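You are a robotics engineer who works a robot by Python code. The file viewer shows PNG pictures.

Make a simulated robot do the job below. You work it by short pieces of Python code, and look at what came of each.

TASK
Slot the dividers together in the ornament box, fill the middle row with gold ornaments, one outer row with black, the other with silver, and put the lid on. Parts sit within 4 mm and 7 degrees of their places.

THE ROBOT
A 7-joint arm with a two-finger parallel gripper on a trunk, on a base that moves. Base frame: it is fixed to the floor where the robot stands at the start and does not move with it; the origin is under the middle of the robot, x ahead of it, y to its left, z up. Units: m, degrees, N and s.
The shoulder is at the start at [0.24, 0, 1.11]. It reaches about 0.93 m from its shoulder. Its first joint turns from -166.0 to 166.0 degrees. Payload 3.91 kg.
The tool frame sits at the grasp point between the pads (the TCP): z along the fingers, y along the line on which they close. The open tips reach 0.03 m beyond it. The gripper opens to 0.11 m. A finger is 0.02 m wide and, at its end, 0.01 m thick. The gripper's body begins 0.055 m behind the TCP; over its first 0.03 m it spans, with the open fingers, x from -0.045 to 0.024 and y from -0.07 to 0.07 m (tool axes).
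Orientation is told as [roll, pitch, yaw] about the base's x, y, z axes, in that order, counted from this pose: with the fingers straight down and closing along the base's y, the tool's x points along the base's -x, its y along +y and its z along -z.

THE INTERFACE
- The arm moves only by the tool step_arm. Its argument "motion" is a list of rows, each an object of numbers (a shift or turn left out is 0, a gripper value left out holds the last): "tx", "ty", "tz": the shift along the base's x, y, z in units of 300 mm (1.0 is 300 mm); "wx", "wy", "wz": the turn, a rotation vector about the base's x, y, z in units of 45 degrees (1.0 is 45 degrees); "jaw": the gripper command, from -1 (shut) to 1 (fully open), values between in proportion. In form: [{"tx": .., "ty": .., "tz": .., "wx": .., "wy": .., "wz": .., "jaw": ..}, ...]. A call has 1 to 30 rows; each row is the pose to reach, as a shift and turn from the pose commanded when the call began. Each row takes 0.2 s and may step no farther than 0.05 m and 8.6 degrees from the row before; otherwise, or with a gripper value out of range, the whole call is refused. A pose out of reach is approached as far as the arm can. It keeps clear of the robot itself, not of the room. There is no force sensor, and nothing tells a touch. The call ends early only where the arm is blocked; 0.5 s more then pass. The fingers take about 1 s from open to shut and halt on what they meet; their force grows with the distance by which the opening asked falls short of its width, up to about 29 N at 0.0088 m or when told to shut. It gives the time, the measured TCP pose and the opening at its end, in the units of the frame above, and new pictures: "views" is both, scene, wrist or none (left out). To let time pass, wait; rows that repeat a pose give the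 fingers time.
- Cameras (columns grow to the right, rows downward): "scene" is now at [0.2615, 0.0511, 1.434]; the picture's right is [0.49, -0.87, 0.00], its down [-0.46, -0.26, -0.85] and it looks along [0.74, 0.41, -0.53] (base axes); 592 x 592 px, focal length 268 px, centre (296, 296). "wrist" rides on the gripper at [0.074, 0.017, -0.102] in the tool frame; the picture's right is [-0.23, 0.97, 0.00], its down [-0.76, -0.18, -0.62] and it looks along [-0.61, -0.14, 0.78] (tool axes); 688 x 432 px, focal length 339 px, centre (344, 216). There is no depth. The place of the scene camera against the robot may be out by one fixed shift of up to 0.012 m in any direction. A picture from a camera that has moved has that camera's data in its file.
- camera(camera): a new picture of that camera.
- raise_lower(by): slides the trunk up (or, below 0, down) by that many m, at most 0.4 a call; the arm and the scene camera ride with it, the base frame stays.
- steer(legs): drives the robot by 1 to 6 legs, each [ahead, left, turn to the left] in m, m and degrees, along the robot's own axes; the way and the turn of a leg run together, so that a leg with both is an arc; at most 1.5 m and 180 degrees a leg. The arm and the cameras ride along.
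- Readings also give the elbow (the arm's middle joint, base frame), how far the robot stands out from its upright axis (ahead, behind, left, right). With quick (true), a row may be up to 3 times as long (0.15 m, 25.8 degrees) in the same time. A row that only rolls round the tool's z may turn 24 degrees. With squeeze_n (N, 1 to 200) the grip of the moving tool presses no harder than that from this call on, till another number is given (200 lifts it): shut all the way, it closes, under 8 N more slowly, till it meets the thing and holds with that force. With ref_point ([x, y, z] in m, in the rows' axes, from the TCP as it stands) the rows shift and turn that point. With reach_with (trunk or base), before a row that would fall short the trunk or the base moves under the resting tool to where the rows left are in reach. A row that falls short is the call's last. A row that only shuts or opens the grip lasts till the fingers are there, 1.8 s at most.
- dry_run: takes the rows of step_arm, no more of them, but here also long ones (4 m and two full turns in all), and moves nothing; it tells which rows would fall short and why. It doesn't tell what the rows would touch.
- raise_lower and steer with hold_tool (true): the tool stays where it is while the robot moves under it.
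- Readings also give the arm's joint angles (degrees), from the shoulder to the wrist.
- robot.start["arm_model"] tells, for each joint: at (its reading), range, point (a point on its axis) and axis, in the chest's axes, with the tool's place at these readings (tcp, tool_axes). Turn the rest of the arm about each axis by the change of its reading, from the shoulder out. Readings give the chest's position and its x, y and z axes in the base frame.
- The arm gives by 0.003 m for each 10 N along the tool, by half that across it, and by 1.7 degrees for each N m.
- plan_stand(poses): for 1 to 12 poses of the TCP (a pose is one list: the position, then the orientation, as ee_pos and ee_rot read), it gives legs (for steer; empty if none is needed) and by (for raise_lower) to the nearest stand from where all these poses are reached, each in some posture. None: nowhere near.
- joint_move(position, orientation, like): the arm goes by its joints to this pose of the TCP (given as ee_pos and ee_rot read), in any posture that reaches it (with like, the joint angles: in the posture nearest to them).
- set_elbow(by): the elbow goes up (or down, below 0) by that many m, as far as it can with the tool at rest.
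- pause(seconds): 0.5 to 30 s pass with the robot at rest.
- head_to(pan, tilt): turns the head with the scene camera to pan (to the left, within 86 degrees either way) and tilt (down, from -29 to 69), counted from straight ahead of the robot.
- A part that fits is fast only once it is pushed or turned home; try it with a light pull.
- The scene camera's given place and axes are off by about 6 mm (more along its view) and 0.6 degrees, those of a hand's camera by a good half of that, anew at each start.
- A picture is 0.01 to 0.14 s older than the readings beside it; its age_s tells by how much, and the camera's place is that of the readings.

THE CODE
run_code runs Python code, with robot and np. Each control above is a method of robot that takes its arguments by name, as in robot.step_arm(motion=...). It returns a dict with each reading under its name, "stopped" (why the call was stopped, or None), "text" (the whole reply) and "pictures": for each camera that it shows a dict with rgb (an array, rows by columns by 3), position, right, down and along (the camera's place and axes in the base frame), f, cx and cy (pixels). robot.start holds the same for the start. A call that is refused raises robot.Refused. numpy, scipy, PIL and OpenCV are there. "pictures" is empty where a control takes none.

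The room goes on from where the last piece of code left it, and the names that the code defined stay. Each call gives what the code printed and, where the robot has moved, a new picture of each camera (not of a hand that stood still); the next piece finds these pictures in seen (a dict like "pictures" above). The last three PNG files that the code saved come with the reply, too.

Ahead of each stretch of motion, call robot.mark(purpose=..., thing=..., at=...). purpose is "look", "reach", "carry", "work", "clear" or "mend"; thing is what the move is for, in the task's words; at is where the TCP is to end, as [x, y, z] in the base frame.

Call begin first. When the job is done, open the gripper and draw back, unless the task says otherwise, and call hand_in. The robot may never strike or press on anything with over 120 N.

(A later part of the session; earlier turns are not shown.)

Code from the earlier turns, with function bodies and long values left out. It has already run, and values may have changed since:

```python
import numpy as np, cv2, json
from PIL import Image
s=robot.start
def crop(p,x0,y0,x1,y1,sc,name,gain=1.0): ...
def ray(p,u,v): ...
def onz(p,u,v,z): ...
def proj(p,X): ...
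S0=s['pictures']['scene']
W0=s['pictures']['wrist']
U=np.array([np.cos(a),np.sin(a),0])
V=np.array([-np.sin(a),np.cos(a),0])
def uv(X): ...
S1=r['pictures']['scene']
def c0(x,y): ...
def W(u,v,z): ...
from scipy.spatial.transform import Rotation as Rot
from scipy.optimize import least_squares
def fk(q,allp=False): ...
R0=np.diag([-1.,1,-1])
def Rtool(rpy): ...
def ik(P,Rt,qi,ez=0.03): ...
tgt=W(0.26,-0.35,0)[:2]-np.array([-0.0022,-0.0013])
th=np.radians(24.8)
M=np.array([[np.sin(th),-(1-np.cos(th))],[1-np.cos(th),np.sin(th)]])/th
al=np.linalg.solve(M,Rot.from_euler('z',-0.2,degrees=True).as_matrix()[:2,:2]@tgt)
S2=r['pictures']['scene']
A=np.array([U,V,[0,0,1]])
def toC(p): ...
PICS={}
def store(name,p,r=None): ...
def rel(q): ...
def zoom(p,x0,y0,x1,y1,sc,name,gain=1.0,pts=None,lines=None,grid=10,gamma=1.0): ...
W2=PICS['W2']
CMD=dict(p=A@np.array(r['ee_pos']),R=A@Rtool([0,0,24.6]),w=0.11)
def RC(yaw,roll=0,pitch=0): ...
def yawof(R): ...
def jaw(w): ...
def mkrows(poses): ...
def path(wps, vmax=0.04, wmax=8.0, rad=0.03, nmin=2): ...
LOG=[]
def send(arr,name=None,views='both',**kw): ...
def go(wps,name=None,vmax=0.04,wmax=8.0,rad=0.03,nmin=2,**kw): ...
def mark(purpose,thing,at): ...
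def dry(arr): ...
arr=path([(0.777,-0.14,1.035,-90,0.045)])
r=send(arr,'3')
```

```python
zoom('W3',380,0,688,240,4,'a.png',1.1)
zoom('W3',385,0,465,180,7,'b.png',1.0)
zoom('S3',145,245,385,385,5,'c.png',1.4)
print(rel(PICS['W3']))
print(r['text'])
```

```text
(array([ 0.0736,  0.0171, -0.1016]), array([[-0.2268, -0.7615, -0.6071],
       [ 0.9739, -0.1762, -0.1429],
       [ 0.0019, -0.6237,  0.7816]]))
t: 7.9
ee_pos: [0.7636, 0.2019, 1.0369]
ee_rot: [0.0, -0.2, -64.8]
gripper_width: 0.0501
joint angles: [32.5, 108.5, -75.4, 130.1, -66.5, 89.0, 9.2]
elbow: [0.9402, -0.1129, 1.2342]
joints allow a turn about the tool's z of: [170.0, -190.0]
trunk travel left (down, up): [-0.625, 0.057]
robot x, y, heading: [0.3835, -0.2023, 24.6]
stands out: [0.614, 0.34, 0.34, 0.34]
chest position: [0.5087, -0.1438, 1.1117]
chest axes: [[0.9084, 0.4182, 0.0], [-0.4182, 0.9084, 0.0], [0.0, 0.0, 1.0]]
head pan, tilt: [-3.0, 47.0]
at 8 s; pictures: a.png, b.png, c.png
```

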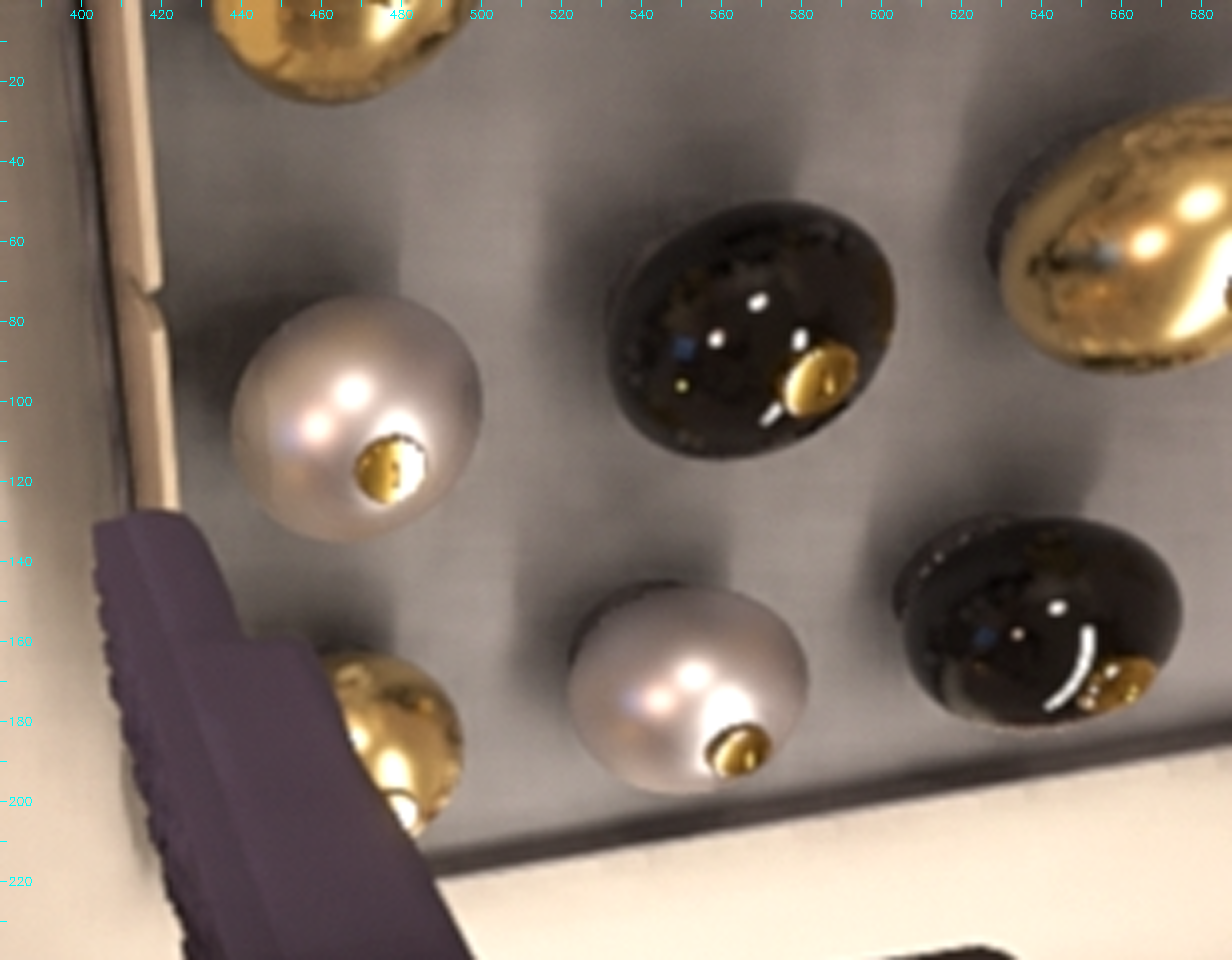

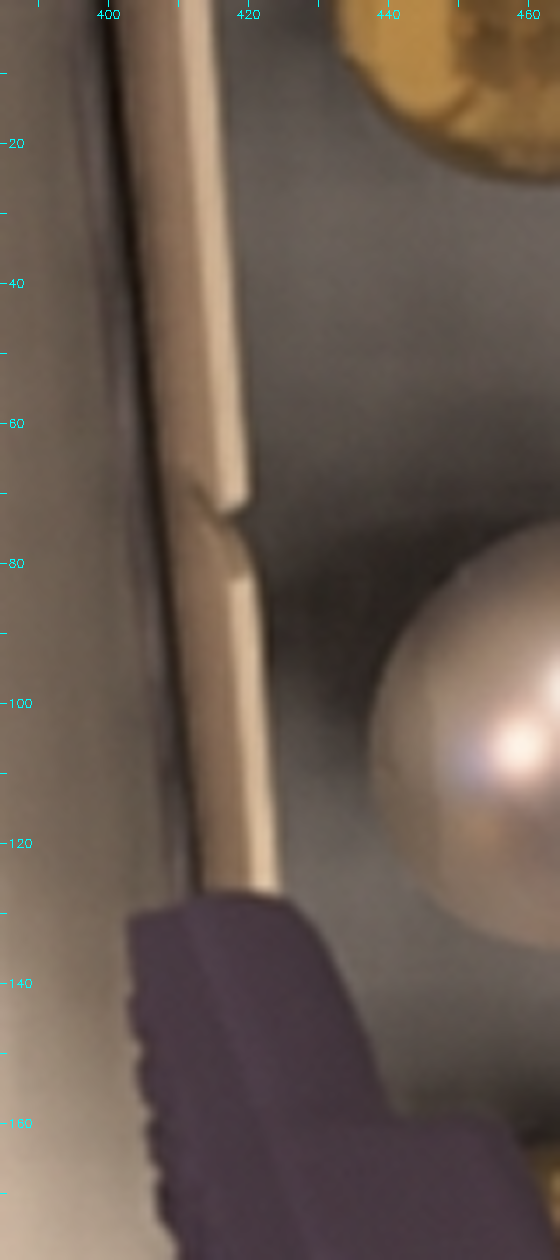

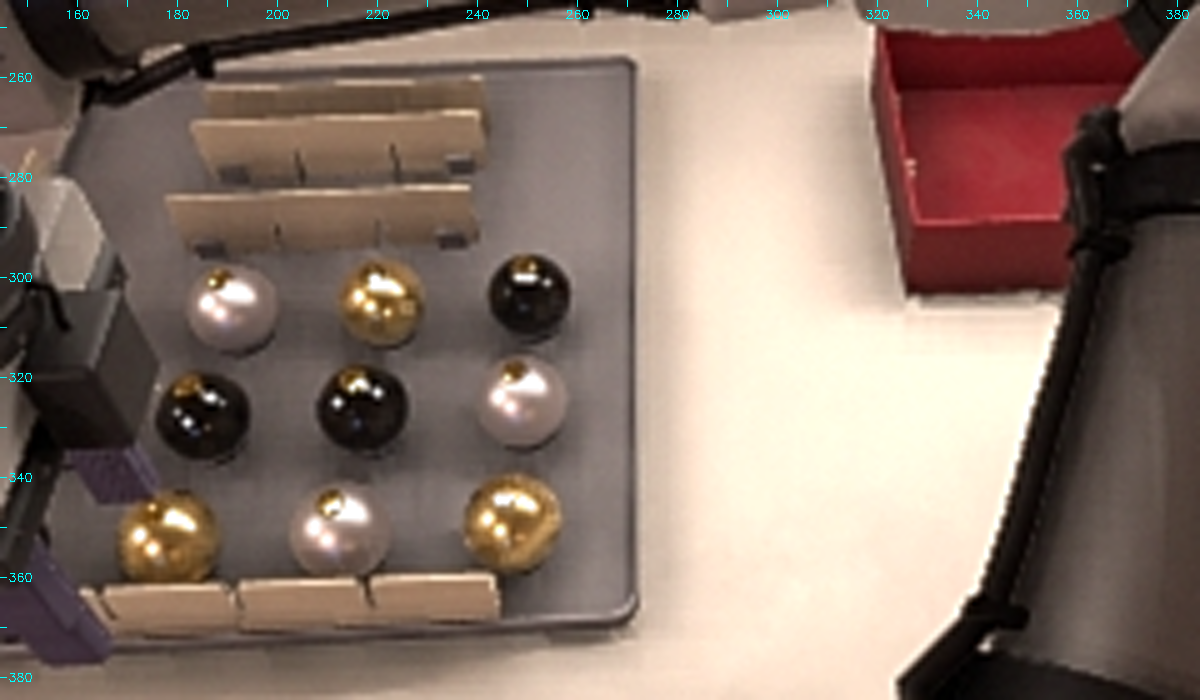

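```python
from scipy.ndimage import map_coordinates, gaussian_filter
TN=np.array([0.074,0.0175,-0.102])
RN=Rot.from_matrix([rel(PICS[k])[1] for k in('W0','W2','W3')]).mean().as_matrix()
PICS['W2']['cp']=PICS['W2']['ee'].copy(); PICS['W2']['cR']=RC(-0.4)
def handpose(q):
    if 'hp' in q: return q['hp']
    Rc=np.array([q['right'],q['down'],q['along']]).T
    R=Rot.from_matrix([q['R'],Rc@RN.T,q['cR']]).mean().as_matrix()
    p=(q['ee']+q['position']-R@TN+q['cp'])/3
    q['hp']=(p,R); return q['hp']
PAR={}; PRI={}
def addp(n,val,sig,force=False):
    if n in PAR and not force: return
    PAR[n]=np.atleast_1d(np.array(val,float)); PRI[n]=(PAR[n].copy(),np.ones(len(PAR[n]))*sig)
addp('wt',[0,0,0],0.003); addp('wr',[0,0,0],np.radians(0.35)); addp('st',[0,0,0],0.008); addp('sr',[0,0,0],np.radians(0.6))
def rv(x): return cv2.Rodrigues(np.array(x,float))[0]
S2=PICS['S2']
def cam(n,P=None):
    P=P or PAR; q=PICS[n]
    if n[0]=='W':
        p,R=handpose(q)
        if 'd'+n in P: p=p+P['d'+n][:3]; R=rv(P['d'+n][3:])@R
        pos=p+R@(TN+P['wt']); Rc=R@RN@rv(P['wr'])
    else:
        pos=SREF[0]+P['st']; Rc=SREF[1]@rv(P['sr'])
        if 'd'+n in P: pos=pos+P['d'+n][:3]; Rc=rv(P['d'+n][3:])@Rc
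    return dict(position=pos,right=Rc[:,0],down=Rc[:,1],along=Rc[:,2],f=q['f'],cx=q['cx']-0.5,cy=q['cy']-0.5,rgb=q['rgb'],Rc=Rc)
SREF=((PICS['S2']['position']+PICS['S3']['position'])/2,Rot.from_matrix([np.array([PICS[k][a] for a in('right','down','along')]).T for k in('S2','S3')]).mean().as_matrix())
def rays(c,px):
    px=np.atleast_2d(px); d=np.c_[(px[:,0]-c['cx'])/c['f'],(px[:,1]-c['cy'])/c['f'],np.ones(len(px))]@c['Rc'].T
    return d/np.linalg.norm(d,axis=1)[:,None]
OBS={}
def addview(n):
    if n[0]=='W': addp('d'+n,np.zeros(6),np.r_[[0.0006]*3,[np.radians(0.08)]*3])
    else: addp('d'+n,np.zeros(6),np.r_[[0.0004,0.0004,0.001],[np.radians(0.03)]*3])
def obs_pt(key,n,fn,px,sig=0.7): addview(n); OBS[(n,key)]=('p',n,fn,np.array(px,float),sig)
def obs_line(key,n,fn,px,sig=0.7): addview(n); px=np.atleast_2d(np.array(px,float)); OBS[(n,key)]=('l',n,fn,px,sig*max(1,np.sqrt(len(px)/4)))
def obs_sph(key,n,fn,px,sig=0.5): addview(n); px=np.array(px,float); OBS[(n,key)]=('s',n,fn,px,sig*max(1,np.sqrt(len(px)/8)))
def resid1(o,P,c):
    t,n,fn,px,sig=o
    if t=='p': return (proj(c,fn(P))-px).ravel()
    if t=='l':
        a,b=fn(P); nn=np.cross(a-c['position'],b-c['position'])@c['Rc']; nn/=np.hypot(nn[0],nn[1])
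        return (px[:,0]-c['cx'])*nn[0]+(px[:,1]-c['cy'])*nn[1]+c['f']*nn[2]
    C,R=fn(P); d=C-c['position']; L=np.linalg.norm(d)
    return (np.arccos(np.clip(rays(c,px)@d/L,-1,1))-np.arcsin(R/L))*c['f']
def solve(free=None,views=None,verbose=True):
    ob=[(k,o) for k,o in OBS.items() if views is None or o[1] in views]
    vs=sorted({o[1] for k,o in ob})
    keys=[k for k in (free or PAR) if not(k[0]=='d' and k[1:] in PICS and k[1:] not in vs)]
    idx=np.cumsum([0]+[len(PAR[k]) for k in keys]); x0=np.concatenate([PAR[k] for k in keys])
    mu=np.concatenate([PRI[k][0] for k in keys]); sg=np.concatenate([PRI[k][1] for k in keys])
    def unp(x):
        P=dict(PAR)
        for i,k in enumerate(keys): P[k]=x[idx[i]:idx[i+1]]
        return P
    def f(x):
        P=unp(x); cs={n:cam(n,P) for n in vs}
        e=np.concatenate([resid1(o,P,cs[o[1]])/o[4] for k,o in ob])
        w=np.concatenate([np.full(o[3].size if o[0]=='p' else len(o[3]),1.0/o[4]) for k,o in ob])
        e=e/(1+(e/w/1.2)**2)**0.25
        return np.r_[e,(x-mu)/sg]
    o=least_squares(f,x0,x_scale=np.minimum(sg,0.005),max_nfev=15)
    PAR.update({k:v.copy() for k,v in unp(o.x).items()})
    sd=np.sqrt(np.diag(np.linalg.pinv(o.jac.T@o.jac))); SD.update({k:sd[idx[i]:idx[i+1]] for i,k in enumerate(keys)})
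    if verbose:
        for k,oo in ob:
            e=resid1(oo,PAR,cam(oo[1]))
            if np.median(np.abs(e))>0.7: print('  big',k,e.round(1)[:6])
SD={}
def show(*ks):
    for k in ks: print(k,(PAR[k]*1000).round(1),'+-',(SD.get(k,PAR[k]*0)*1000).round(1))
def smooth(n):
    q=PICS[n]
    if 'sm' not in q: q['sm']=gaussian_filter(np.sqrt(q['rgb'].astype(float)/255)*255,(0.6,0.6,0))
    return q['sm']
def edge_search(n,pts,nrm,rng,sign=0,minG=2.5):
    im=smooth(n); ts=np.arange(-rng,rng+.01,0.25); out=[];H,Wd=im.shape[:2]
    for p,d in zip(pts,nrm):
        xy=p+ts[:,None]*d
        if xy[:,0].min()<1 or xy[:,1].min()<1 or xy[:,0].max()>Wd-2 or xy[:,1].max()>H-2: continue
        pr=np.stack([map_coordinates(im[...,c],[xy[:,1],xy[:,0]],order=1) for c in range(3)],1)
        g3=np.gradient(gaussian_filter(pr,(1.5,0)),0.25,axis=0)
        g=np.linalg.norm(g3,axis=1)/1.73 if sign==0 else sign*g3.mean(1)
        i=np.argmax(g)
        if i<=1 or i>=len(ts)-2 or g[i]<minG: continue
        dd=0.5*(g[i-1]-g[i+1])/(g[i-1]-2*g[i]+g[i+1]-1e-9)
        out.append(p+(ts[i]+dd*0.25)*d)
    return np.array(out).reshape(-1,2)
def sil(c,C,R,N=48):
    d=C-c['position']; L=np.linalg.norm(d); d=d/L; a=np.cross(d,[0.3,0.9,0.1]); a/=np.linalg.norm(a); b=np.cross(d,a)
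    th=np.linspace(0,2*np.pi,N,endpoint=False); al=np.arcsin(R/L)
    X=c['position']+d*np.cos(al)+np.sin(al)*(np.cos(th)[:,None]*a+np.sin(th)[:,None]*b)
    return proj(c,X)
# first guess from hand-picked centres
COL=[['k','g','s','g'],['s','k','k','s'],['g','s','g','k']]
S3c={(0,1):(178,352.5),(0,2):(212.5,351),(0,3):(247,349),(1,1):(185,327.5),(1,2):(217,326),(1,3):(249,325),(2,1):(191,306),(2,2):(221,305),(2,3):(250.5,303.5)}
S2c={(0,0):(143.5,353.5),(1,0):(152.5,329),(2,0):(160.5,307),(0,1):(178,352.5),(1,1):(185,327.5),(2,1):(191,306)}
addp('oz',0.925,0.01); addp('oR',0.018,0.003)
def ofn(ij): return lambda P: np.r_[P['o%d%d'%ij],P['oz']]
def osf(ij): return lambda P: (np.r_[P['o%d%d'%ij],P['oz']],P['oR'][0])
for n,dct in(('S3',S3c),('S2',S2c)):
    for ij,px in dct.items():
        addp('o%d%d'%ij,onz(cam(n),*px,0.925)[:2],0.03); obs_pt('o%d%d'%ij,n,ofn(ij),px,0.7)
for n,ij,px in[('W2',(0,3),(433.5,170.3)),('W2',(1,3),(437.8,225.3)),('W2',(0,1),(612.3,135.5)),('W3',(0,2),(468.8,104.2)),('W3',(1,3),(551.5,172)),('W3',(1,2),(568,82)),('W3',(2,3),(640,155))]:
    obs_pt('o%d%d'%ij,n,ofn(ij),px,1.2)
addp('sl',[0.803,-0.163,0.945],0.02)
obs_pt('sl','W2',lambda P:P['sl'],(581.5,115.5)); obs_pt('sl','W3',lambda P:P['sl'],(418.6,77)); obs_pt('sl','S3',lambda P:P['sl'],(191.2,360.8))
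solve(); show('wt','wr','st','sr','oz','sl',*[k for k in PAR if k[0]=='o' and k[1].isdigit()])
zoom('W3',380,0,688,240,4,'a.png',1.1,pts=np.vstack([sil(cam('W3'),*osf((i,j))(PAR),24) for i in range(3) for j in range(1,4)]))
zoom('W2',360,50,688,280,4,'b.png',1.1,pts=np.vstack([sil(cam('W2'),*osf((i,j))(PAR),24) for i in range(3) for j in range(1,4)]))
```

```text
wt [-4.1 -0.3 -2.9] +- [2.3 1.6 2.8]
wr [-5.7  0.9  1.5] +- [5.5 5.3 5.5]
st [12.1  6.1 -0.8] +- [5.4 5.1 5.8]
sr [ 9.8 -3.1 -1.4] +- [7.7 7.7 7.9]
oz [900.4] +- [4.8]
sl [ 825.5 -145.9  919.9] +- [1.  1.3 4.5]
o01 [ 860.9 -105.3] +- [1.6 2. ]
o02 [ 861.4 -179.6] +- [1.2 1.4]
o03 [ 860.7 -254.2] +- [1.5 1.3]
o11 [ 928.  -104.8] +- [2.4 2.3]
o12 [ 928.7 -179.2] +- [1.6 1.4]
o13 [ 928.3 -254.1] +- [1.6 1.3]
o21 [ 995.4 -104.5] +- [3.1 2.5]
o22 [ 994.6 -179.7] +- [3.4 2.4]
o23 [ 995.5 -253.4] +- [2.3 1.7]
o00 [861.8 -30.9] +- [2.8 3.3]
o10 [927.6 -29.9] +- [3.3 3.4]
o20 [996.1 -28.6] +- [4.  3.5]
at 8 s; pictures: a.png, b.png
```

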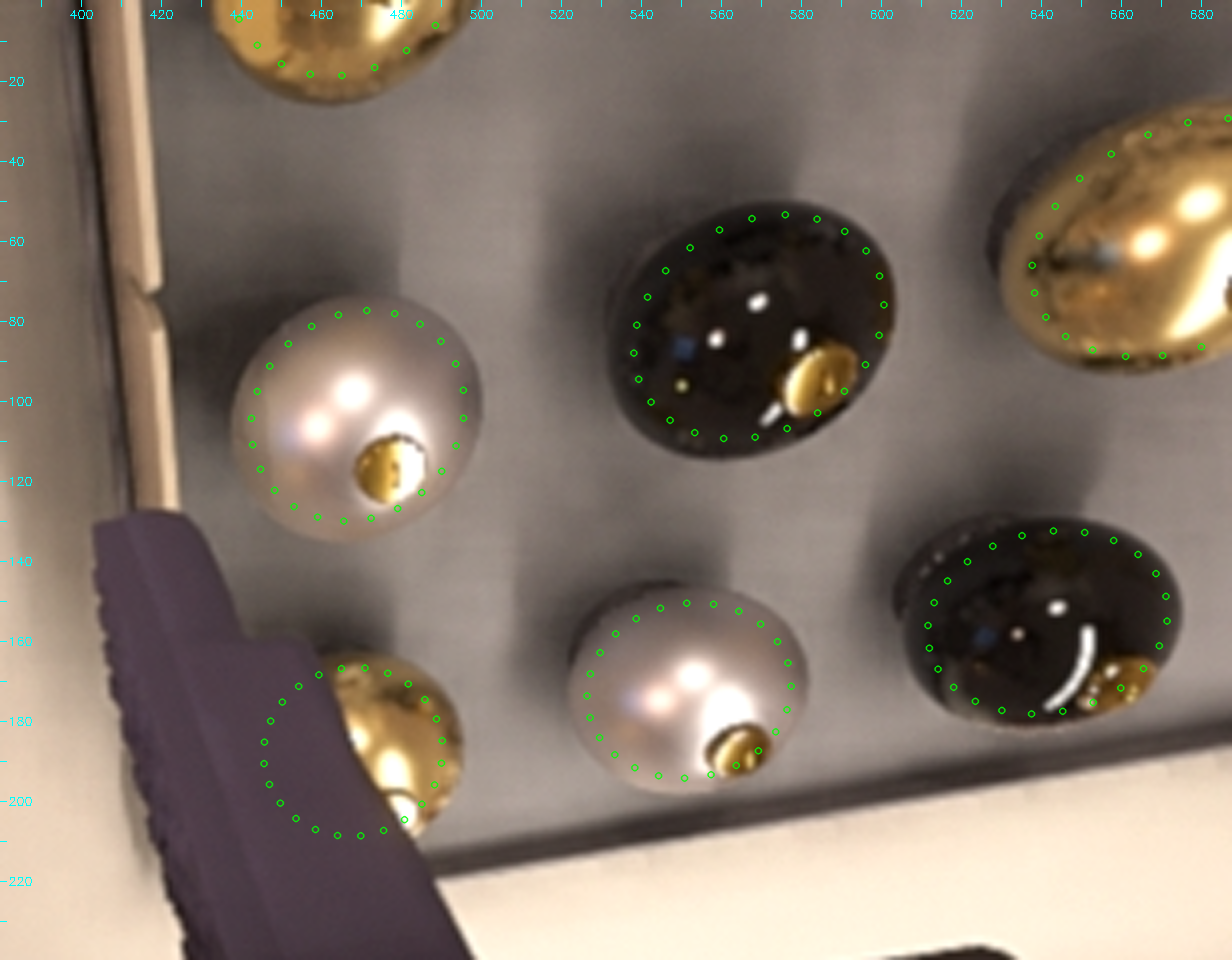

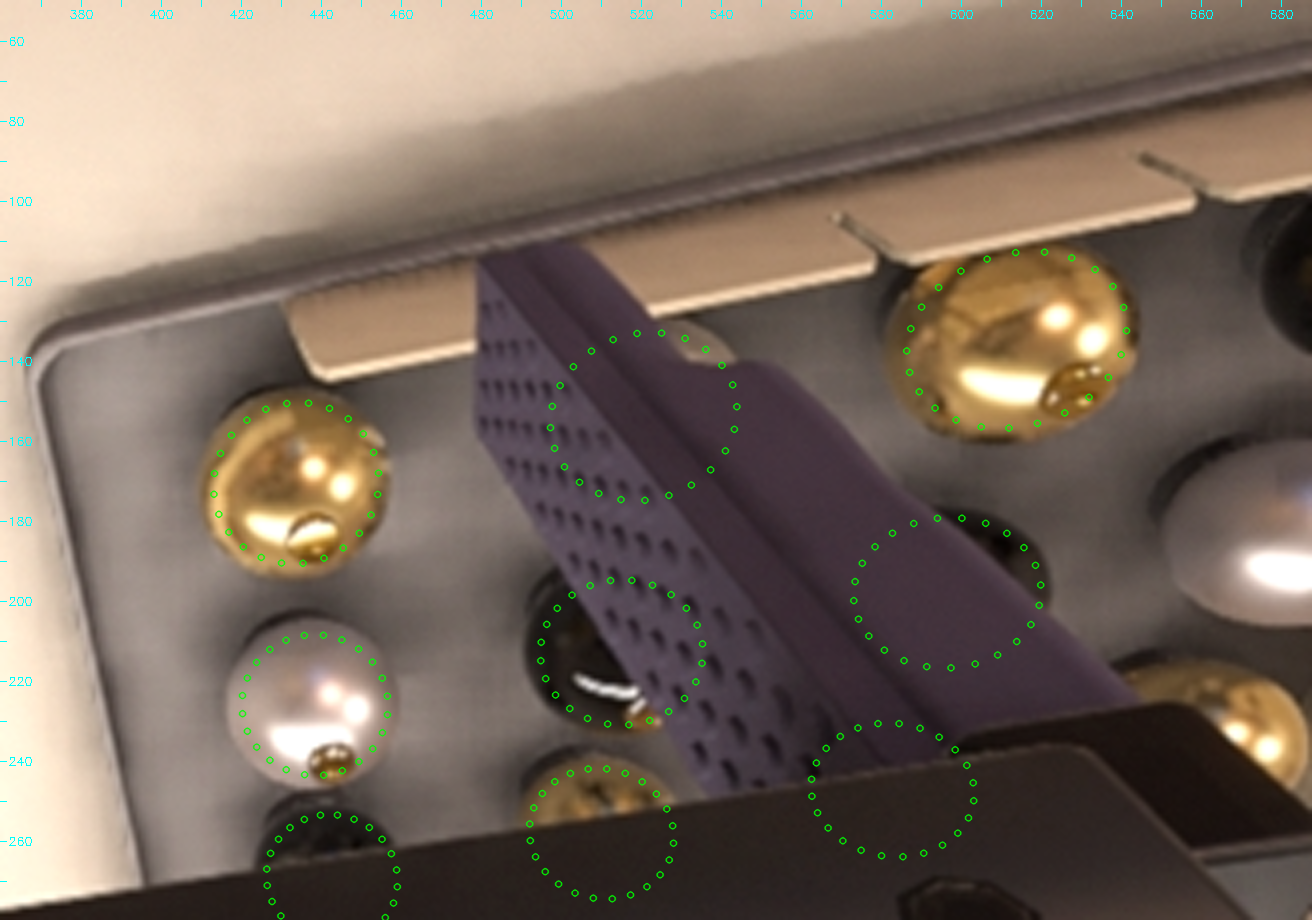

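```python
PRI['oz']=(np.array([0.895]),np.array([0.05])); PRI['sl']=(PAR['sl'].copy(),np.ones(3)*0.05); PAR['oR'][:]=0.0207; PRI['oR']=(np.array([0.021]),np.array([0.01]))
for k in PAR:
    if k[0]=='o' and k[1].isdigit(): PRI[k]=(PAR[k].copy(),np.ones(2)*0.1)
def poly_in(px,poly): return np.array([cv2.pointPolygonTest(np.array(poly,np.float32),(float(x),float(y)),True)>-3 for x,y in px],bool)
BODY=[(0,432),(14,414),(58,333),(76,318),(630,235),(688,275),(688,432)]
MASK={'W2':[BODY,[(479,114),(500,109),(531,140),(553,140),(643,225),(660,225),(688,255),(640,260),(536,250),(479,158)],[(420,120),(688,60),(688,98),(440,146)]],
      'W3':[BODY,[(403,130),(425,126),(440,160),(457,160),(502,250),(432,266)]]}
def measure_sph(n,key,fn,rng=2.5,N=48,sig=0.5):
    c=cam(n); C,R=fn(PAR); S=sil(c,C,R,N); t=np.roll(S,-1,0)-np.roll(S,1,0); nr=np.c_[t[:,1],-t[:,0]]; nr/=np.linalg.norm(nr,axis=1)[:,None]
    ok=np.ones(N,bool)
    for m in MASK.get(n,[BODY] if n[0]=='W' else []): ok&=~poly_in(S,m)
    # skip the arc in front of the dark seat ring
    dn=proj(c,C-[0,0,0.02])-proj(c,C); dn/=np.linalg.norm(dn); rel_=S-proj(c,C); rel_/=np.linalg.norm(rel_,axis=1)[:,None]
    if COLK.get(key,'')=='k': ok&=(rel_@dn<0.5)
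    e=edge_search(n,S[ok],nr[ok],rng)
    if len(e)>=10: obs_sph(key,n,fn,e,sig)
    return e
COLK={'o%d%d'%(i,j):COL[i][j] for i in range(3) for j in range(4)}
todo={'W2':[(0,3),(1,3),(0,1),(1,2),(1,1)],'W3':[(0,2),(1,3),(1,2),(2,3),(2,2),(0,1),(0,3)]}
todo['W2']=[(0,3),(1,3),(0,1),(1,2),(1,0)]
for it in range(2):
    E={}
    for n,l in todo.items():
        E[n]=np.vstack([measure_sph(n,'o%d%d'%ij,osf(ij),3 if it==0 else 2) for ij in l])
    solve()
show('wt','wr','st','sr','oz','oR','sl',*[k for k in PAR if k[0]=='o' and k[1].isdigit()])
zoom('W3',380,0,688,240,4,'a.png',1.1,pts=E['W3'])
def montage(items,name):
    ims=[]
    for it in items:
        zoom(*it[:6],'tmp.jpg',**(it[6] if len(it)>6 else {})); ims.append(np.array(Image.open('tmp.jpg')))
    H=max(i.shape[0] for i in ims)
    Image.fromarray(np.hstack([np.pad(i,((0,H-i.shape[0]),(0,4),(0,0))) for i in ims])).save(name)
g=dict(gain=1.5,gamma=0.7)
montage([('W2',180,160,250,240,8,g),('W2',465,100,535,180,8,g)],'b.png')
montage([('W3',240,145,310,225,8,g),('W3',390,115,460,195,8,g)],'c.png')
```

```text
big ('W3', 'o01') [-0.2 -0.6 -1.6 -1.1  0.4  0.9]
wt [-0.5 -2.7  0.1] +- [2.2 1.5 2.9]
wr [0.7 0.5 2.6] +- [3.7 4.2 4.7]
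st [5.  3.6 1.1] +- [5.3 4.8 5.6]
sr [ 7.  -1.   0.7] +- [7.2 7.  6.8]
oz [887.2] +- [5.]
oR [21.7] +- [0.3]
sl [ 825.  -143.4  908.6] +- [1.  1.4 4.7]
o01 [ 861.6 -102.1] +- [1.  1.8]
o02 [ 861.7 -178.8] +- [0.8 1. ]
o03 [ 861.9 -255.4] +- [0.8 0.8]
o11 [ 931.1 -101.8] +- [2.2 2.3]
o12 [ 930.3 -178.5] +- [1.3 1.1]
o13 [ 930.8 -255.8] +- [1.3 0.9]
o21 [1000.3 -101.7] +- [2.9 2.5]
o22 [ 999.2 -178.6] +- [2.2 1.3]
o23 [ 999.4 -255. ] +- [2.2 1.2]
o00 [863.6 -25.4] +- [2.5 3.3]
o10 [932. -25.] +- [1.8 2.8]
o20 [1001.4  -23.6] +- [3.7 3.6]
at 8 s; pictures: a.png, b.png, c.png
```

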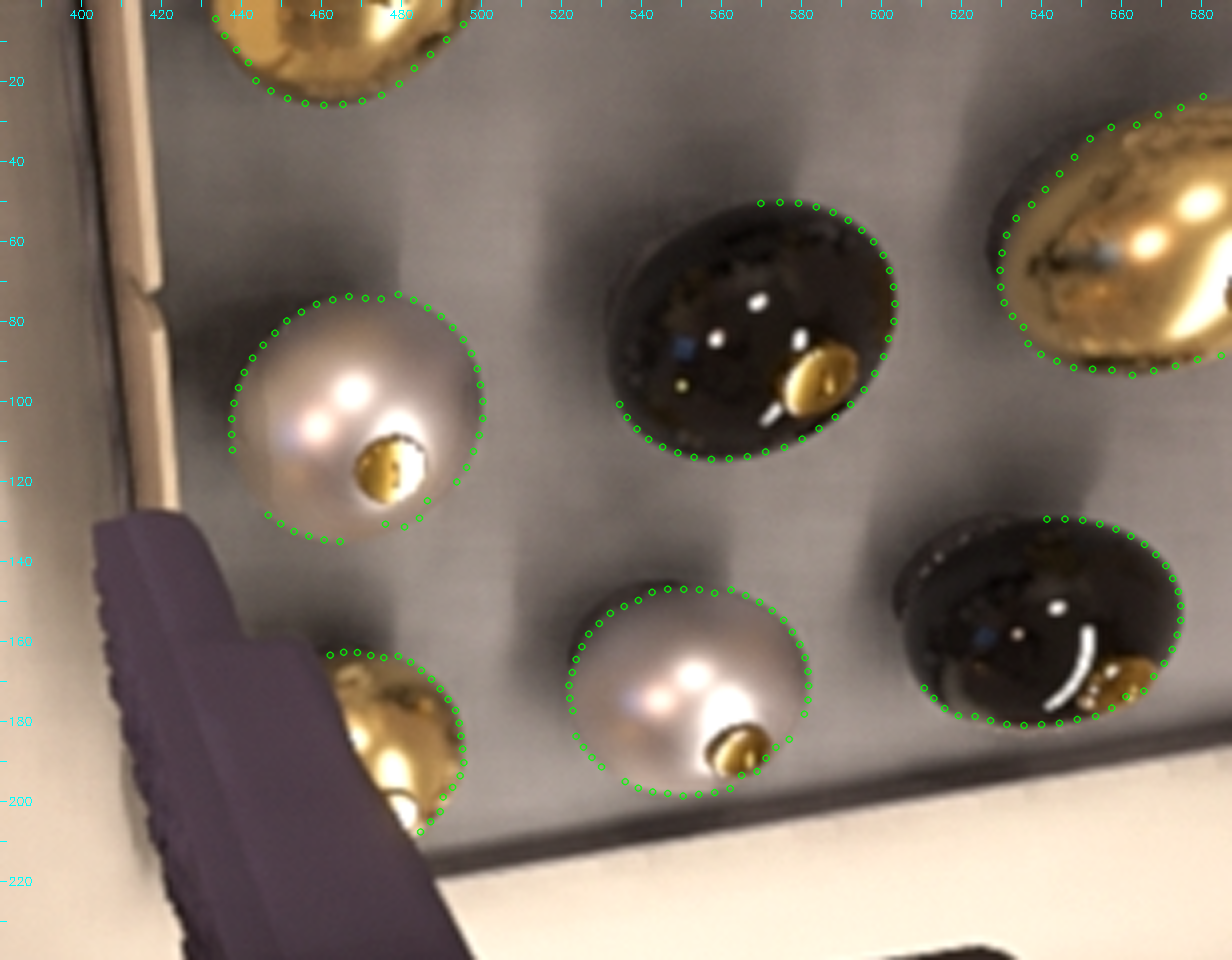

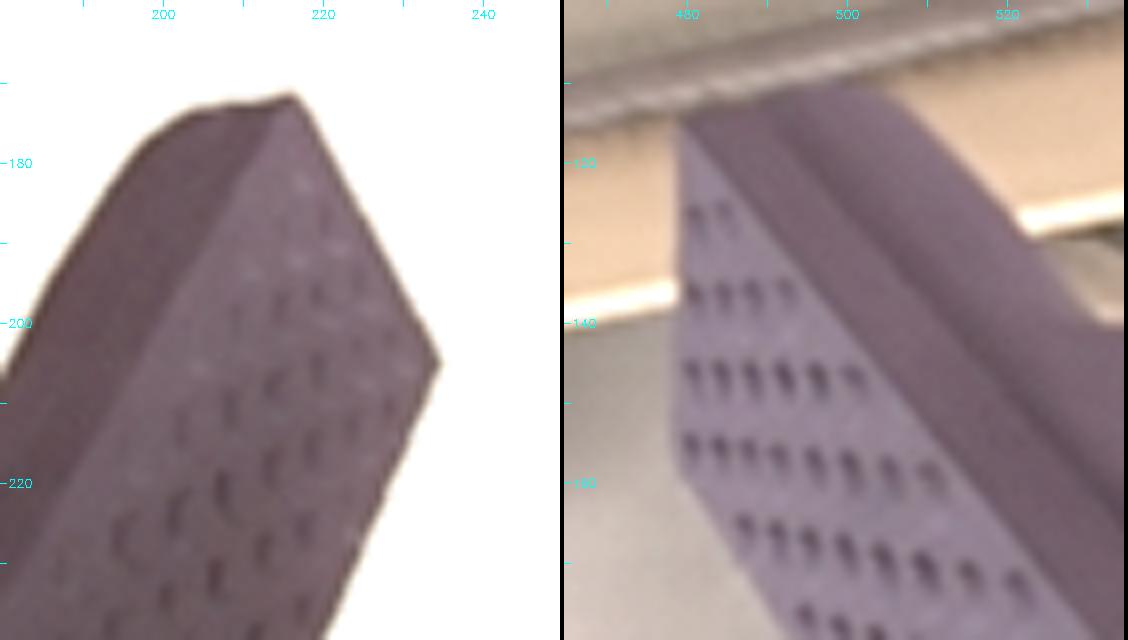

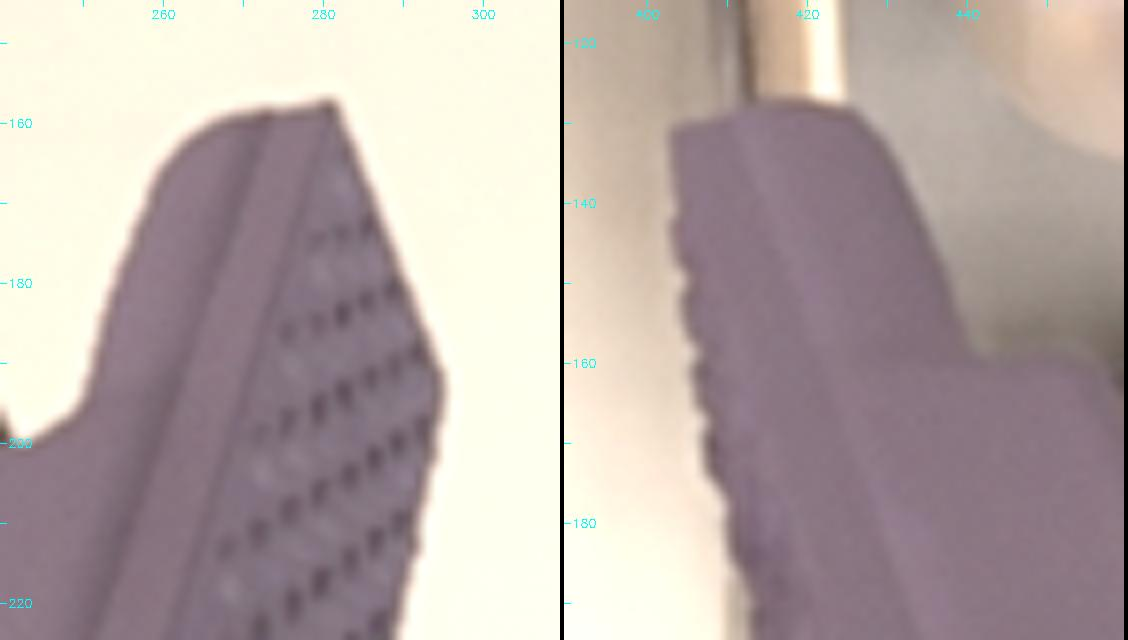

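```python
addp('fa',0.01,0.002); addp('fz',0.03,0.0007); addp('fw',0,0.0007); addp('fw3',0.0501,0.004)
def hand(n,P=None):
    P=P or PAR; p,R=handpose(PICS[n])
    if 'd'+n in P: p=p+P['d'+n][:3]; R=rv(P['d'+n][3:])@R
    return p,R
def tip(n,sx,sy,wf):
    def f(P):
        p,R=hand(n,P); return p+R@np.array([sx*P['fa'][0],sy*(wf(P)/2+P['fw'][0]),P['fz'][0]])
    return f
for sx,sy,px in[(1,-1,(216.3,171.3)),(-1,-1,(234.8,205)),(1,1,(479,114.3)),(-1,1,(478.3,158.3))]:
    obs_pt(f'tip{sx}{sy}','W2',tip('W2',sx,sy,lambda P:0.1098),px,0.6)
for sx,sy,px in[(1,-1,(281.3,157)),(-1,-1,(295.5,193)),(1,1,(402.5,131))]:
    obs_pt(f'tip{sx}{sy}','W3',tip('W3',sx,sy,lambda P:P['fw3'][0]),px,0.6)
solve()
show('wt','wr','st','sr','oz','oR','sl','fa','fz','fw','fw3','dW2','dW3','o02','o23')
z=PAR['sl'][2]
print([onz(cam('W2'),*x,z) for x in[(440,144.3),(581.5,115.5),(662,99)]])
print([onz(cam('W3'),*x,z) for x in[(412.7,2),(417,68),(419.3,86),(422.3,125)]])
print([onz(cam('W3'),*x,z) for x in[(410.5,2),(414.8,2),(417.7,72),(419,82)]])
print([onz(cam('S3'),*x,z) for x in[(164.5,362),(191.2,360.8),(217.5,360),(243.5,359.5)]],onz(cam('S2'),138,362.5,z))
def onplane(c,px,n,d):
    r_=rays(c,px)[0]; return c['position']+r_*(d-c['position']@n)/(r_@n)
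print('slot bottom',onplane(cam('W2'),(568,103),np.array([1,0,0]),PAR['sl'][0]-0.001),onplane(cam('W2'),(645,88.5),np.array([1,0,0]),PAR['sl'][0]-0.001))
print('end low',onplane(cam('W2'),(431,124),np.array([1,0,0]),PAR['sl'][0]-0.001))
```

```text
wt [-2.1 -1.7  4.3] +- [0.9 0.5 1.3]
wr [0.2 0.4 1.6] +- [3.5 3.1 2.1]
st [ 8.1  4.7 -3.7] +- [4.3 4.6 4.9]
sr [ 5.8 -0.6 -0.3] +- [7.2 6.9 6.2]
oz [885.6] +- [1.8]
oR [21.5] +- [0.1]
sl [ 825.3 -144.2  906.8] +- [0.7 0.8 1.7]
fa [9.6] +- [0.2]
fz [29.7] +- [0.7]
fw [0.6] +- [0.5]
fw3 [50.1] +- [0.7]
dW2 [ 0.1 -0.1  0.2  0.1 -0.2 -0.1] +- [0.6 0.6 0.5 1.3 1.4 1.3]
dW3 [-0.2  0.1 -0.2  0.2 -0.  -0.1] +- [0.6 0.6 0.5 1.4 1.3 1.3]
o02 [ 861.7 -179.2] +- [0.7 0.7]
o23 [ 998.1 -254.4] +- [1.3 0.9]
[array([ 0.8247, -0.2509,  0.9068]), array([ 0.8257, -0.1441,  0.9068]), array([ 0.8261, -0.0885,  0.9068])]
[array([ 0.8254, -0.1017,  0.9068]), array([ 0.8244, -0.1382,  0.9068]), array([ 0.8249, -0.1498,  0.9068]), array([ 0.8245, -0.1775,  0.9068])]
[array([ 0.8242, -0.1014,  0.9068]), array([ 0.8266, -0.102 ,  0.9068]), array([ 0.8247, -0.1407,  0.9068]), array([ 0.8249, -0.1472,  0.9068])]
[array([ 0.8267, -0.0901,  0.9068]), array([ 0.8263, -0.1449,  0.9068]), array([ 0.8251, -0.1993,  0.9068]), array([ 0.8232, -0.2535,  0.9068])] [ 0.8287 -0.0358  0.9068]
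slot bottom [ 0.8243 -0.1432  0.8847] [ 0.8243 -0.0887  0.8883]
end low [ 0.8243 -0.2503  0.8682]
at 8 s; pictures: none, as the robot has not moved
```

```python
G1=np.array([0.8252,-0.1442,0.915])
mark('reach','first long divider',G1)
r=go([(G1[0],G1[1],0.965,-90.5,0.022),(*G1,-90.5,0.022,0.5)],'4')
zoom('W4',230,0,530,280,4,'a.png',1.1)
```

```text
4 t 9.8 cmd [ 0.8252 -0.1442  0.915 ] -90.5 err mm [ 0.6 -0.8 -0.1] deg [ 0.1 -0.2  0.1] w 0.0216 q [31.6, 99.6, -93.6, 127.7, -84.7, 81.3, 5.6] chest z 1.1134
at 10 s; pictures: scene, wrist, a.png
```

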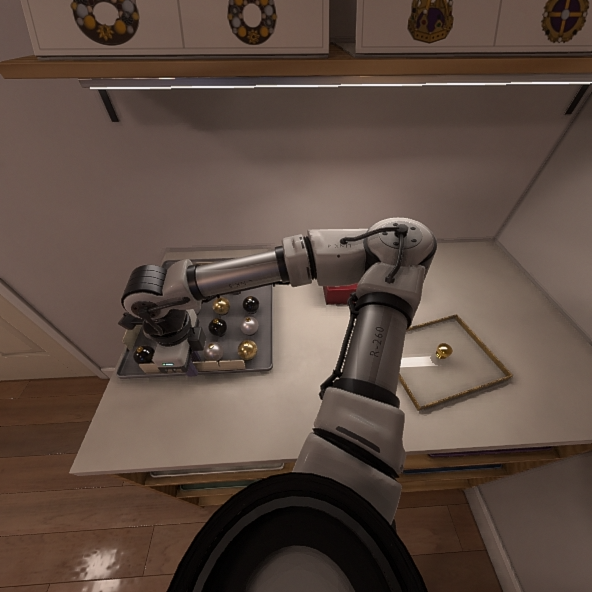

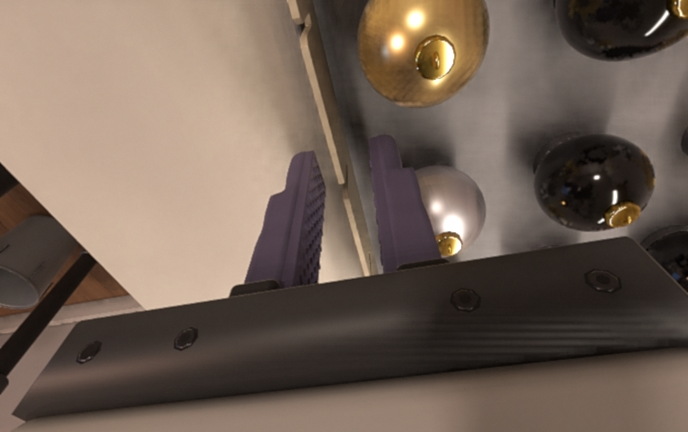

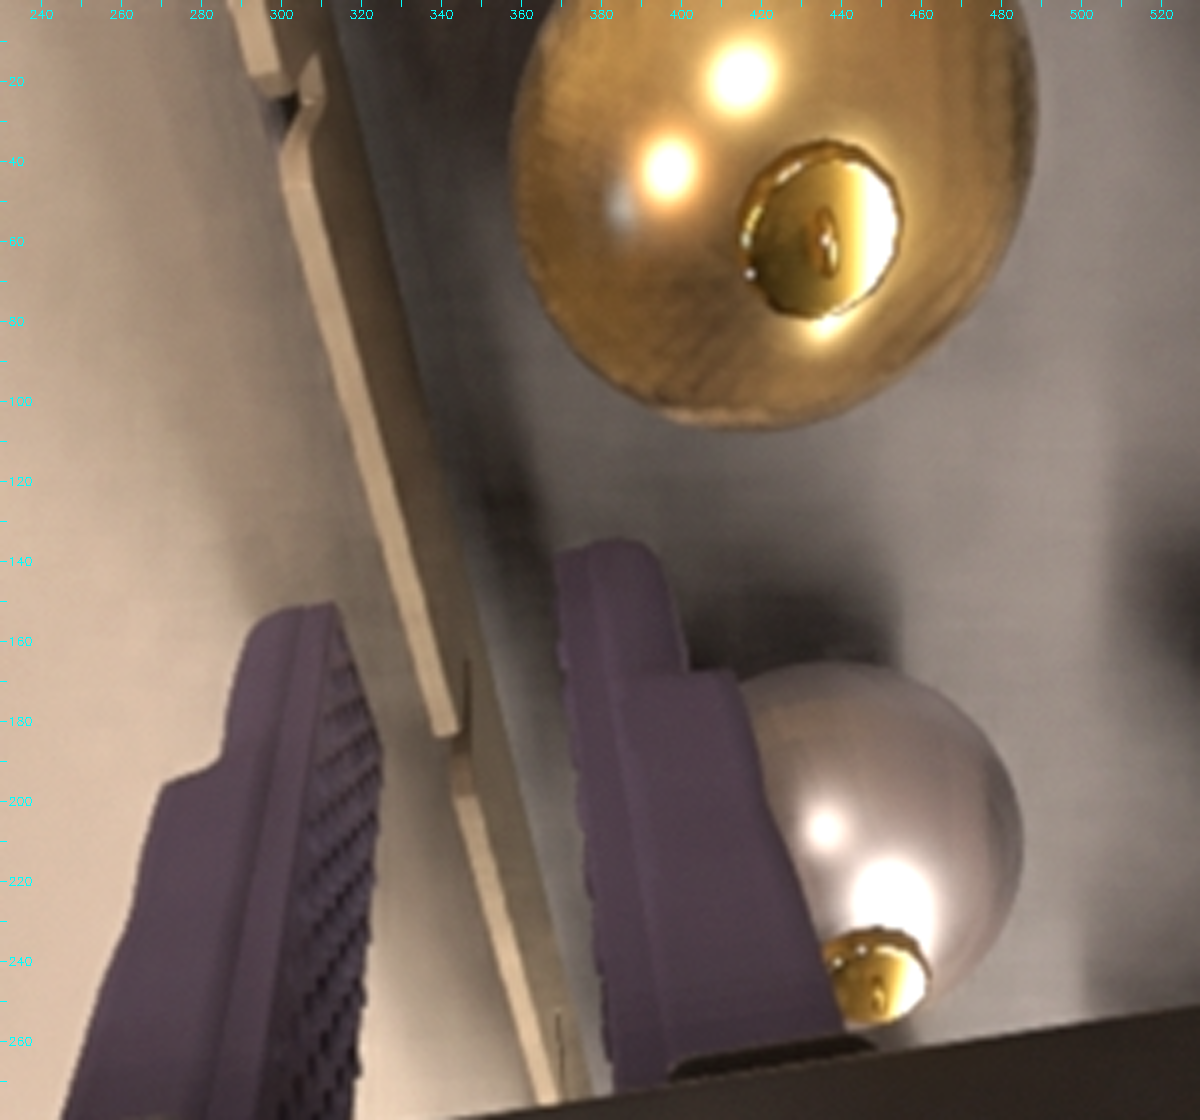

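```python
addp('pitch',0.055,0.003); addp('th',0.0025,0.001); addp('mouth',0.0065,0.002); addp('ztop',0.907,0.01); addp('LL',0.215,0.01)
addp('A',[0.825,-0.144,np.radians(89.5)],[0.01,0.01,0.05])
def dpt(key,sfn,tfn=lambda P:0,zfn=lambda P:P['ztop'][0]):
    def f(P):
        u,v,a=P[key]; e=np.array([np.cos(a),np.sin(a),0]); n=np.array([-e[1],e[0],0])
        return np.array([u,v,zfn(P)])+e*sfn(P)+n*tfn(P)
    return f
def dline(key,side,zfn=lambda P:P['ztop'][0]):
    a=dpt(key,lambda P:-0.05,lambda P:side*P['th'][0]/2,zfn); b=dpt(key,lambda P:0.05,lambda P:side*P['th'][0]/2,zfn)
    return lambda P:(a(P),b(P))
def slot(k,m): return lambda P:k*P['pitch'][0]+m*P['mouth'][0]/2
for k in [k for k in OBS if k[1]=='sl']: del OBS[k]
PAR.pop('sl')
obs_pt('A0','W2',dpt('A',slot(0,0)),(581.5,115.5),1.0); obs_pt('A1','W2',dpt('A',slot(1,0)),(662,99),1.0); obs_pt('Ae','W2',dpt('A',lambda P:-P['LL'][0]/2),(440,144.3),1.5)
obs_pt('A0+','W3',dpt('A',slot(0,1)),(417.7,72)); obs_pt('A0-','W3',dpt('A',slot(0,-1)),(419,82))
for k,px in[(1,(164.5,362)),(0,(191.2,360.8)),(-1,(217.5,360))]: obs_pt(f'A{k}','S3',dpt('A',slot(k,0)),px)
for k,m,px in[(1,1,(295.5,18.7)),(1,-1,(303.8,46.3)),(0,1,(341.2,184)),(0,-1,(346,198.7))]: obs_pt(f'A{k}{m}','W4',dpt('A',slot(k,m)),px)
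for sx,sy,px in[(1,-1,(312.7,150)),(-1,-1,(325.3,186.5)),(1,1,(368.7,137.3))]:
    obs_pt(f'tip{sx}{sy}','W4',tip('W4',sx,sy,lambda P:0.0216),px,0.7)
solve()
def measure_line(n,key,fn,X,rng=2,sign=0,toward=None,sig=0.5,add=True,minG=2.5):
    # X: 3D sample points on the line; normal is oriented toward the 3D offset 'toward'
    c=cam(n); S=proj(c,X); t=S[-1]-S[0]; nr=np.array([t[1],-t[0]]); nr/=np.linalg.norm(nr)
    if toward is not None and (proj(c,X[len(X)//2]+np.array(toward)*0.001)-S[len(X)//2])@nr<0: nr=-nr
    ok=((X-c['position'])@c['along'])>0.02
    for m in MASK.get(n,[BODY] if n[0]=='W' else []): ok&=~poly_in(S,m)
    e=edge_search(n,S[ok],np.tile(nr,(ok.sum(),1)),rng,sign,minG)
    if len(e)>=3 and add: obs_line(key,n,fn,e,sig)
    return e
def meas_div(n,key,ss,sides=(1,-1),rng=2,zfn=lambda P:P['ztop'][0]):
    out=[]
    for side in sides:
        X=np.array([dpt(key,lambda P:s_,lambda P:side*P['th'][0]/2,zfn)(PAR) for s_ in ss]); a=PAR[key][2]
        out.append(measure_line(n,f'{key}side{side}',dline(key,side,zfn),X,rng,-1,side*np.array([-np.sin(a),np.cos(a),0])))
    return np.vstack(out)
e4=meas_div('W4','A',np.r_[np.linspace(-0.035,-0.006,8),np.linspace(0.006,0.049,12)])
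e3=meas_div('W3','A',np.r_[np.linspace(-0.032,-0.006,8),np.linspace(0.006,0.04,12)],sides=(-1,))
MASK['W4']=[BODY,[(368,137),(390,133),(402,167),(414,167),(442,260),(382,272)]]
es=np.vstack([measure_sph('W4','o%d%d'%ij,osf(ij),4) for ij in[(0,1),(0,2),(1,2),(1,1)]])
solve()
show('wt','wr','st','sr','oz','oR','A','pitch','th','mouth','ztop','LL','fa','fz','fw','dW2','dW3','dW4','o02','o23')
p,R=hand('W4'); print('hand',p,yawof(R),'divider in tool',R.T@(dpt('A',lambda P:0)(PAR)-p),np.degrees(PAR['A'][2]))
zoom('W4',230,0,688,280,3,'a.png',1.1,pts=np.vstack([e4,es]))
```

```text
wt [-1.6 -1.5  3.5] +- [0.5 0.4 0.9]
wr [-0.8  0.2  1.7] +- [2.6 2.6 2. ]
st [ 6.2  4.9 -1.4] +- [4.  4.5 4.6]
sr [6.4 0.1 0. ] +- [6.9 6.7 5.9]
oz [886.5] +- [1.2]
oR [21.5] +- [0.1]
A [ 824.9 -143.7 1558.6] +- [0.4 0.5 3.2]
pitch [55.5] +- [0.3]
th [2.3] +- [0.1]
mouth [7.1] +- [0.2]
ztop [907.3] +- [1.1]
LL [214.1] +- [2.5]
fa [9.7] +- [0.1]
fz [29.8] +- [0.7]
fw [1.] +- [0.2]
dW2 [ 0.1 -0.1  0.3  0.2 -0.2 -0.1] +- [0.5 0.5 0.5 1.3 1.3 1.3]
dW3 [-0.3  0.1 -0.3  0.1 -0.  -0.9] +- [0.4 0.5 0.5 1.3 1.3 1.2]
dW4 [ 0.2 -0.   0.   0.   0.2  0.8] +- [0.4 0.5 0.5 1.4 1.3 1.3]
o02 [ 861.8 -178.7] +- [0.5 0.5]
o23 [ 997.9 -254.3] +- [0.9 0.8]
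hand [ 0.8255 -0.1445  0.9151] -90.39296294796667 divider in tool [ 0.0009 -0.0006  0.0078] 89.3033122148605
at 10 s; pictures: a.png
```

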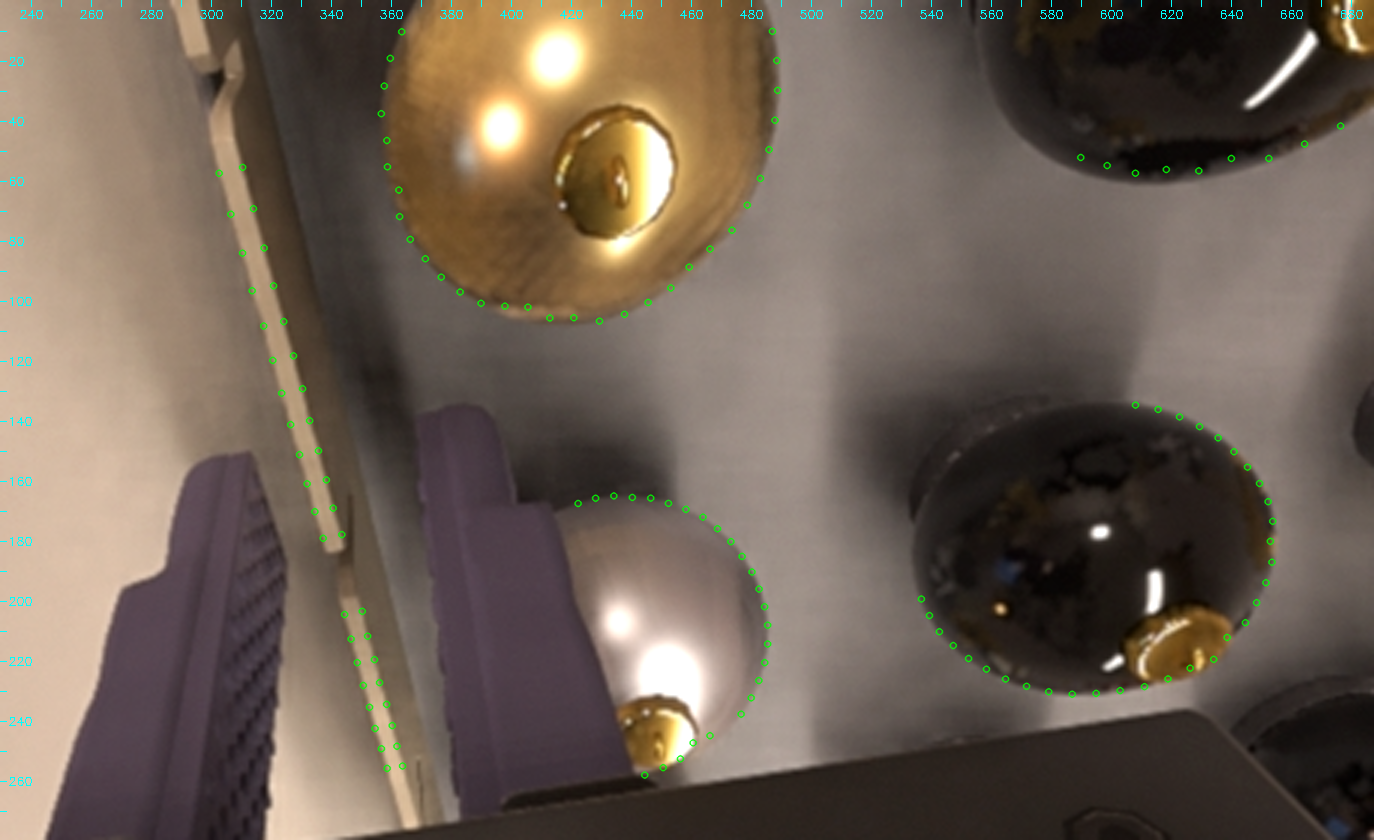

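```python
def scam0(n):
    q=PICS[n]; Rc=np.array([q['right'],q['down'],q['along']]).T@rv(PAR['sr'])
    return dict(position=q['position']+PAR['st'],right=Rc[:,0],down=Rc[:,1],along=Rc[:,2],f=q['f'],cx=295.5,cy=295.5,Rc=Rc,rgb=q['rgb'])
def tri(lst):
    M=np.zeros((3,3)); b=np.zeros(3)
    for c,px in lst:
        d=rays(c,px)[0]; Q=np.eye(3)-np.outer(d,d); M+=Q; b+=Q@c['position']
    X=np.linalg.solve(M,b); return X,[(proj(c,X)-px).round(1) for c,px in lst]
c0_,c1_,c2_,c3_=scam0('S0'),scam0('S1'),cam('S2'),cam('S3')
print('counter FL',tri([(c0_,(264.5,416.5)),(c1_,(149,373)),(c2_,(69,473))]))
print('box BR top',tri([(c0_,(479.6,291)),(c1_,(311.6,183.4)),(c2_,(394,246))]))
print('box BL top',tri([(c0_,(417.6,289)),(c3_,(320,249.5))]))
print('box FL bottom',onz(c3_,326,303,0.86),'top',onz(c3_,325.5,288.5,0.915))
# shelf front edge: planes through the edge in two views
def plane(c,a,b):
    n=np.cross(rays(c,a)[0],rays(c,b)[0]); n/=np.linalg.norm(n); return n,n@c['position']
n1,d1=plane(c0_,(281,168),(588,170.5)); n2,d2=plane(c2_,(5,75),(588,69))
print('shelf lower front edge',np.linalg.solve(np.array([n1,n2,[0,1,0]]),[d1,d2,-0.5]))
n1,d1=plane(c0_,(320,174.5),(588,178)); n2,d2=plane(c2_,(92,85),(588,80))
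print('light',np.linalg.solve(np.array([n1,n2,[0,1,0]]),[d1,d2,-0.5]))
print('back wall',onz(c3_,495,239,0.86))
zoom('S0',270,140,592,200,4,'a.png',1.5); zoom('S2',0,40,300,130,4,'b.png',1.5)
```

```text
counter FL (array([0.6472, 0.0437, 0.8549]), [array([-0.6,  0.5]), array([ 0.4, -0.8]), array([-0. ,  0.1])])
box BR top (array([ 1.1704, -0.6798,  0.9253]), [array([-0.3, -0.4]), array([0.2, 0.1]), array([0.1, 0.3])])
box BL top (array([ 1.169 , -0.4556,  0.9237]), [array([-0., -0.]), array([0., 0.])])
box FL bottom [ 1.0126 -0.4574  0.86  ] top [ 1.0143 -0.4518  0.915 ]
shelf lower front edge [ 0.9073 -0.5     1.3631]
light [ 1.1687 -0.5     1.3161]
back wall [ 1.2785 -1.0923  0.86  ]
at 10 s; pictures: a.png, b.png
```

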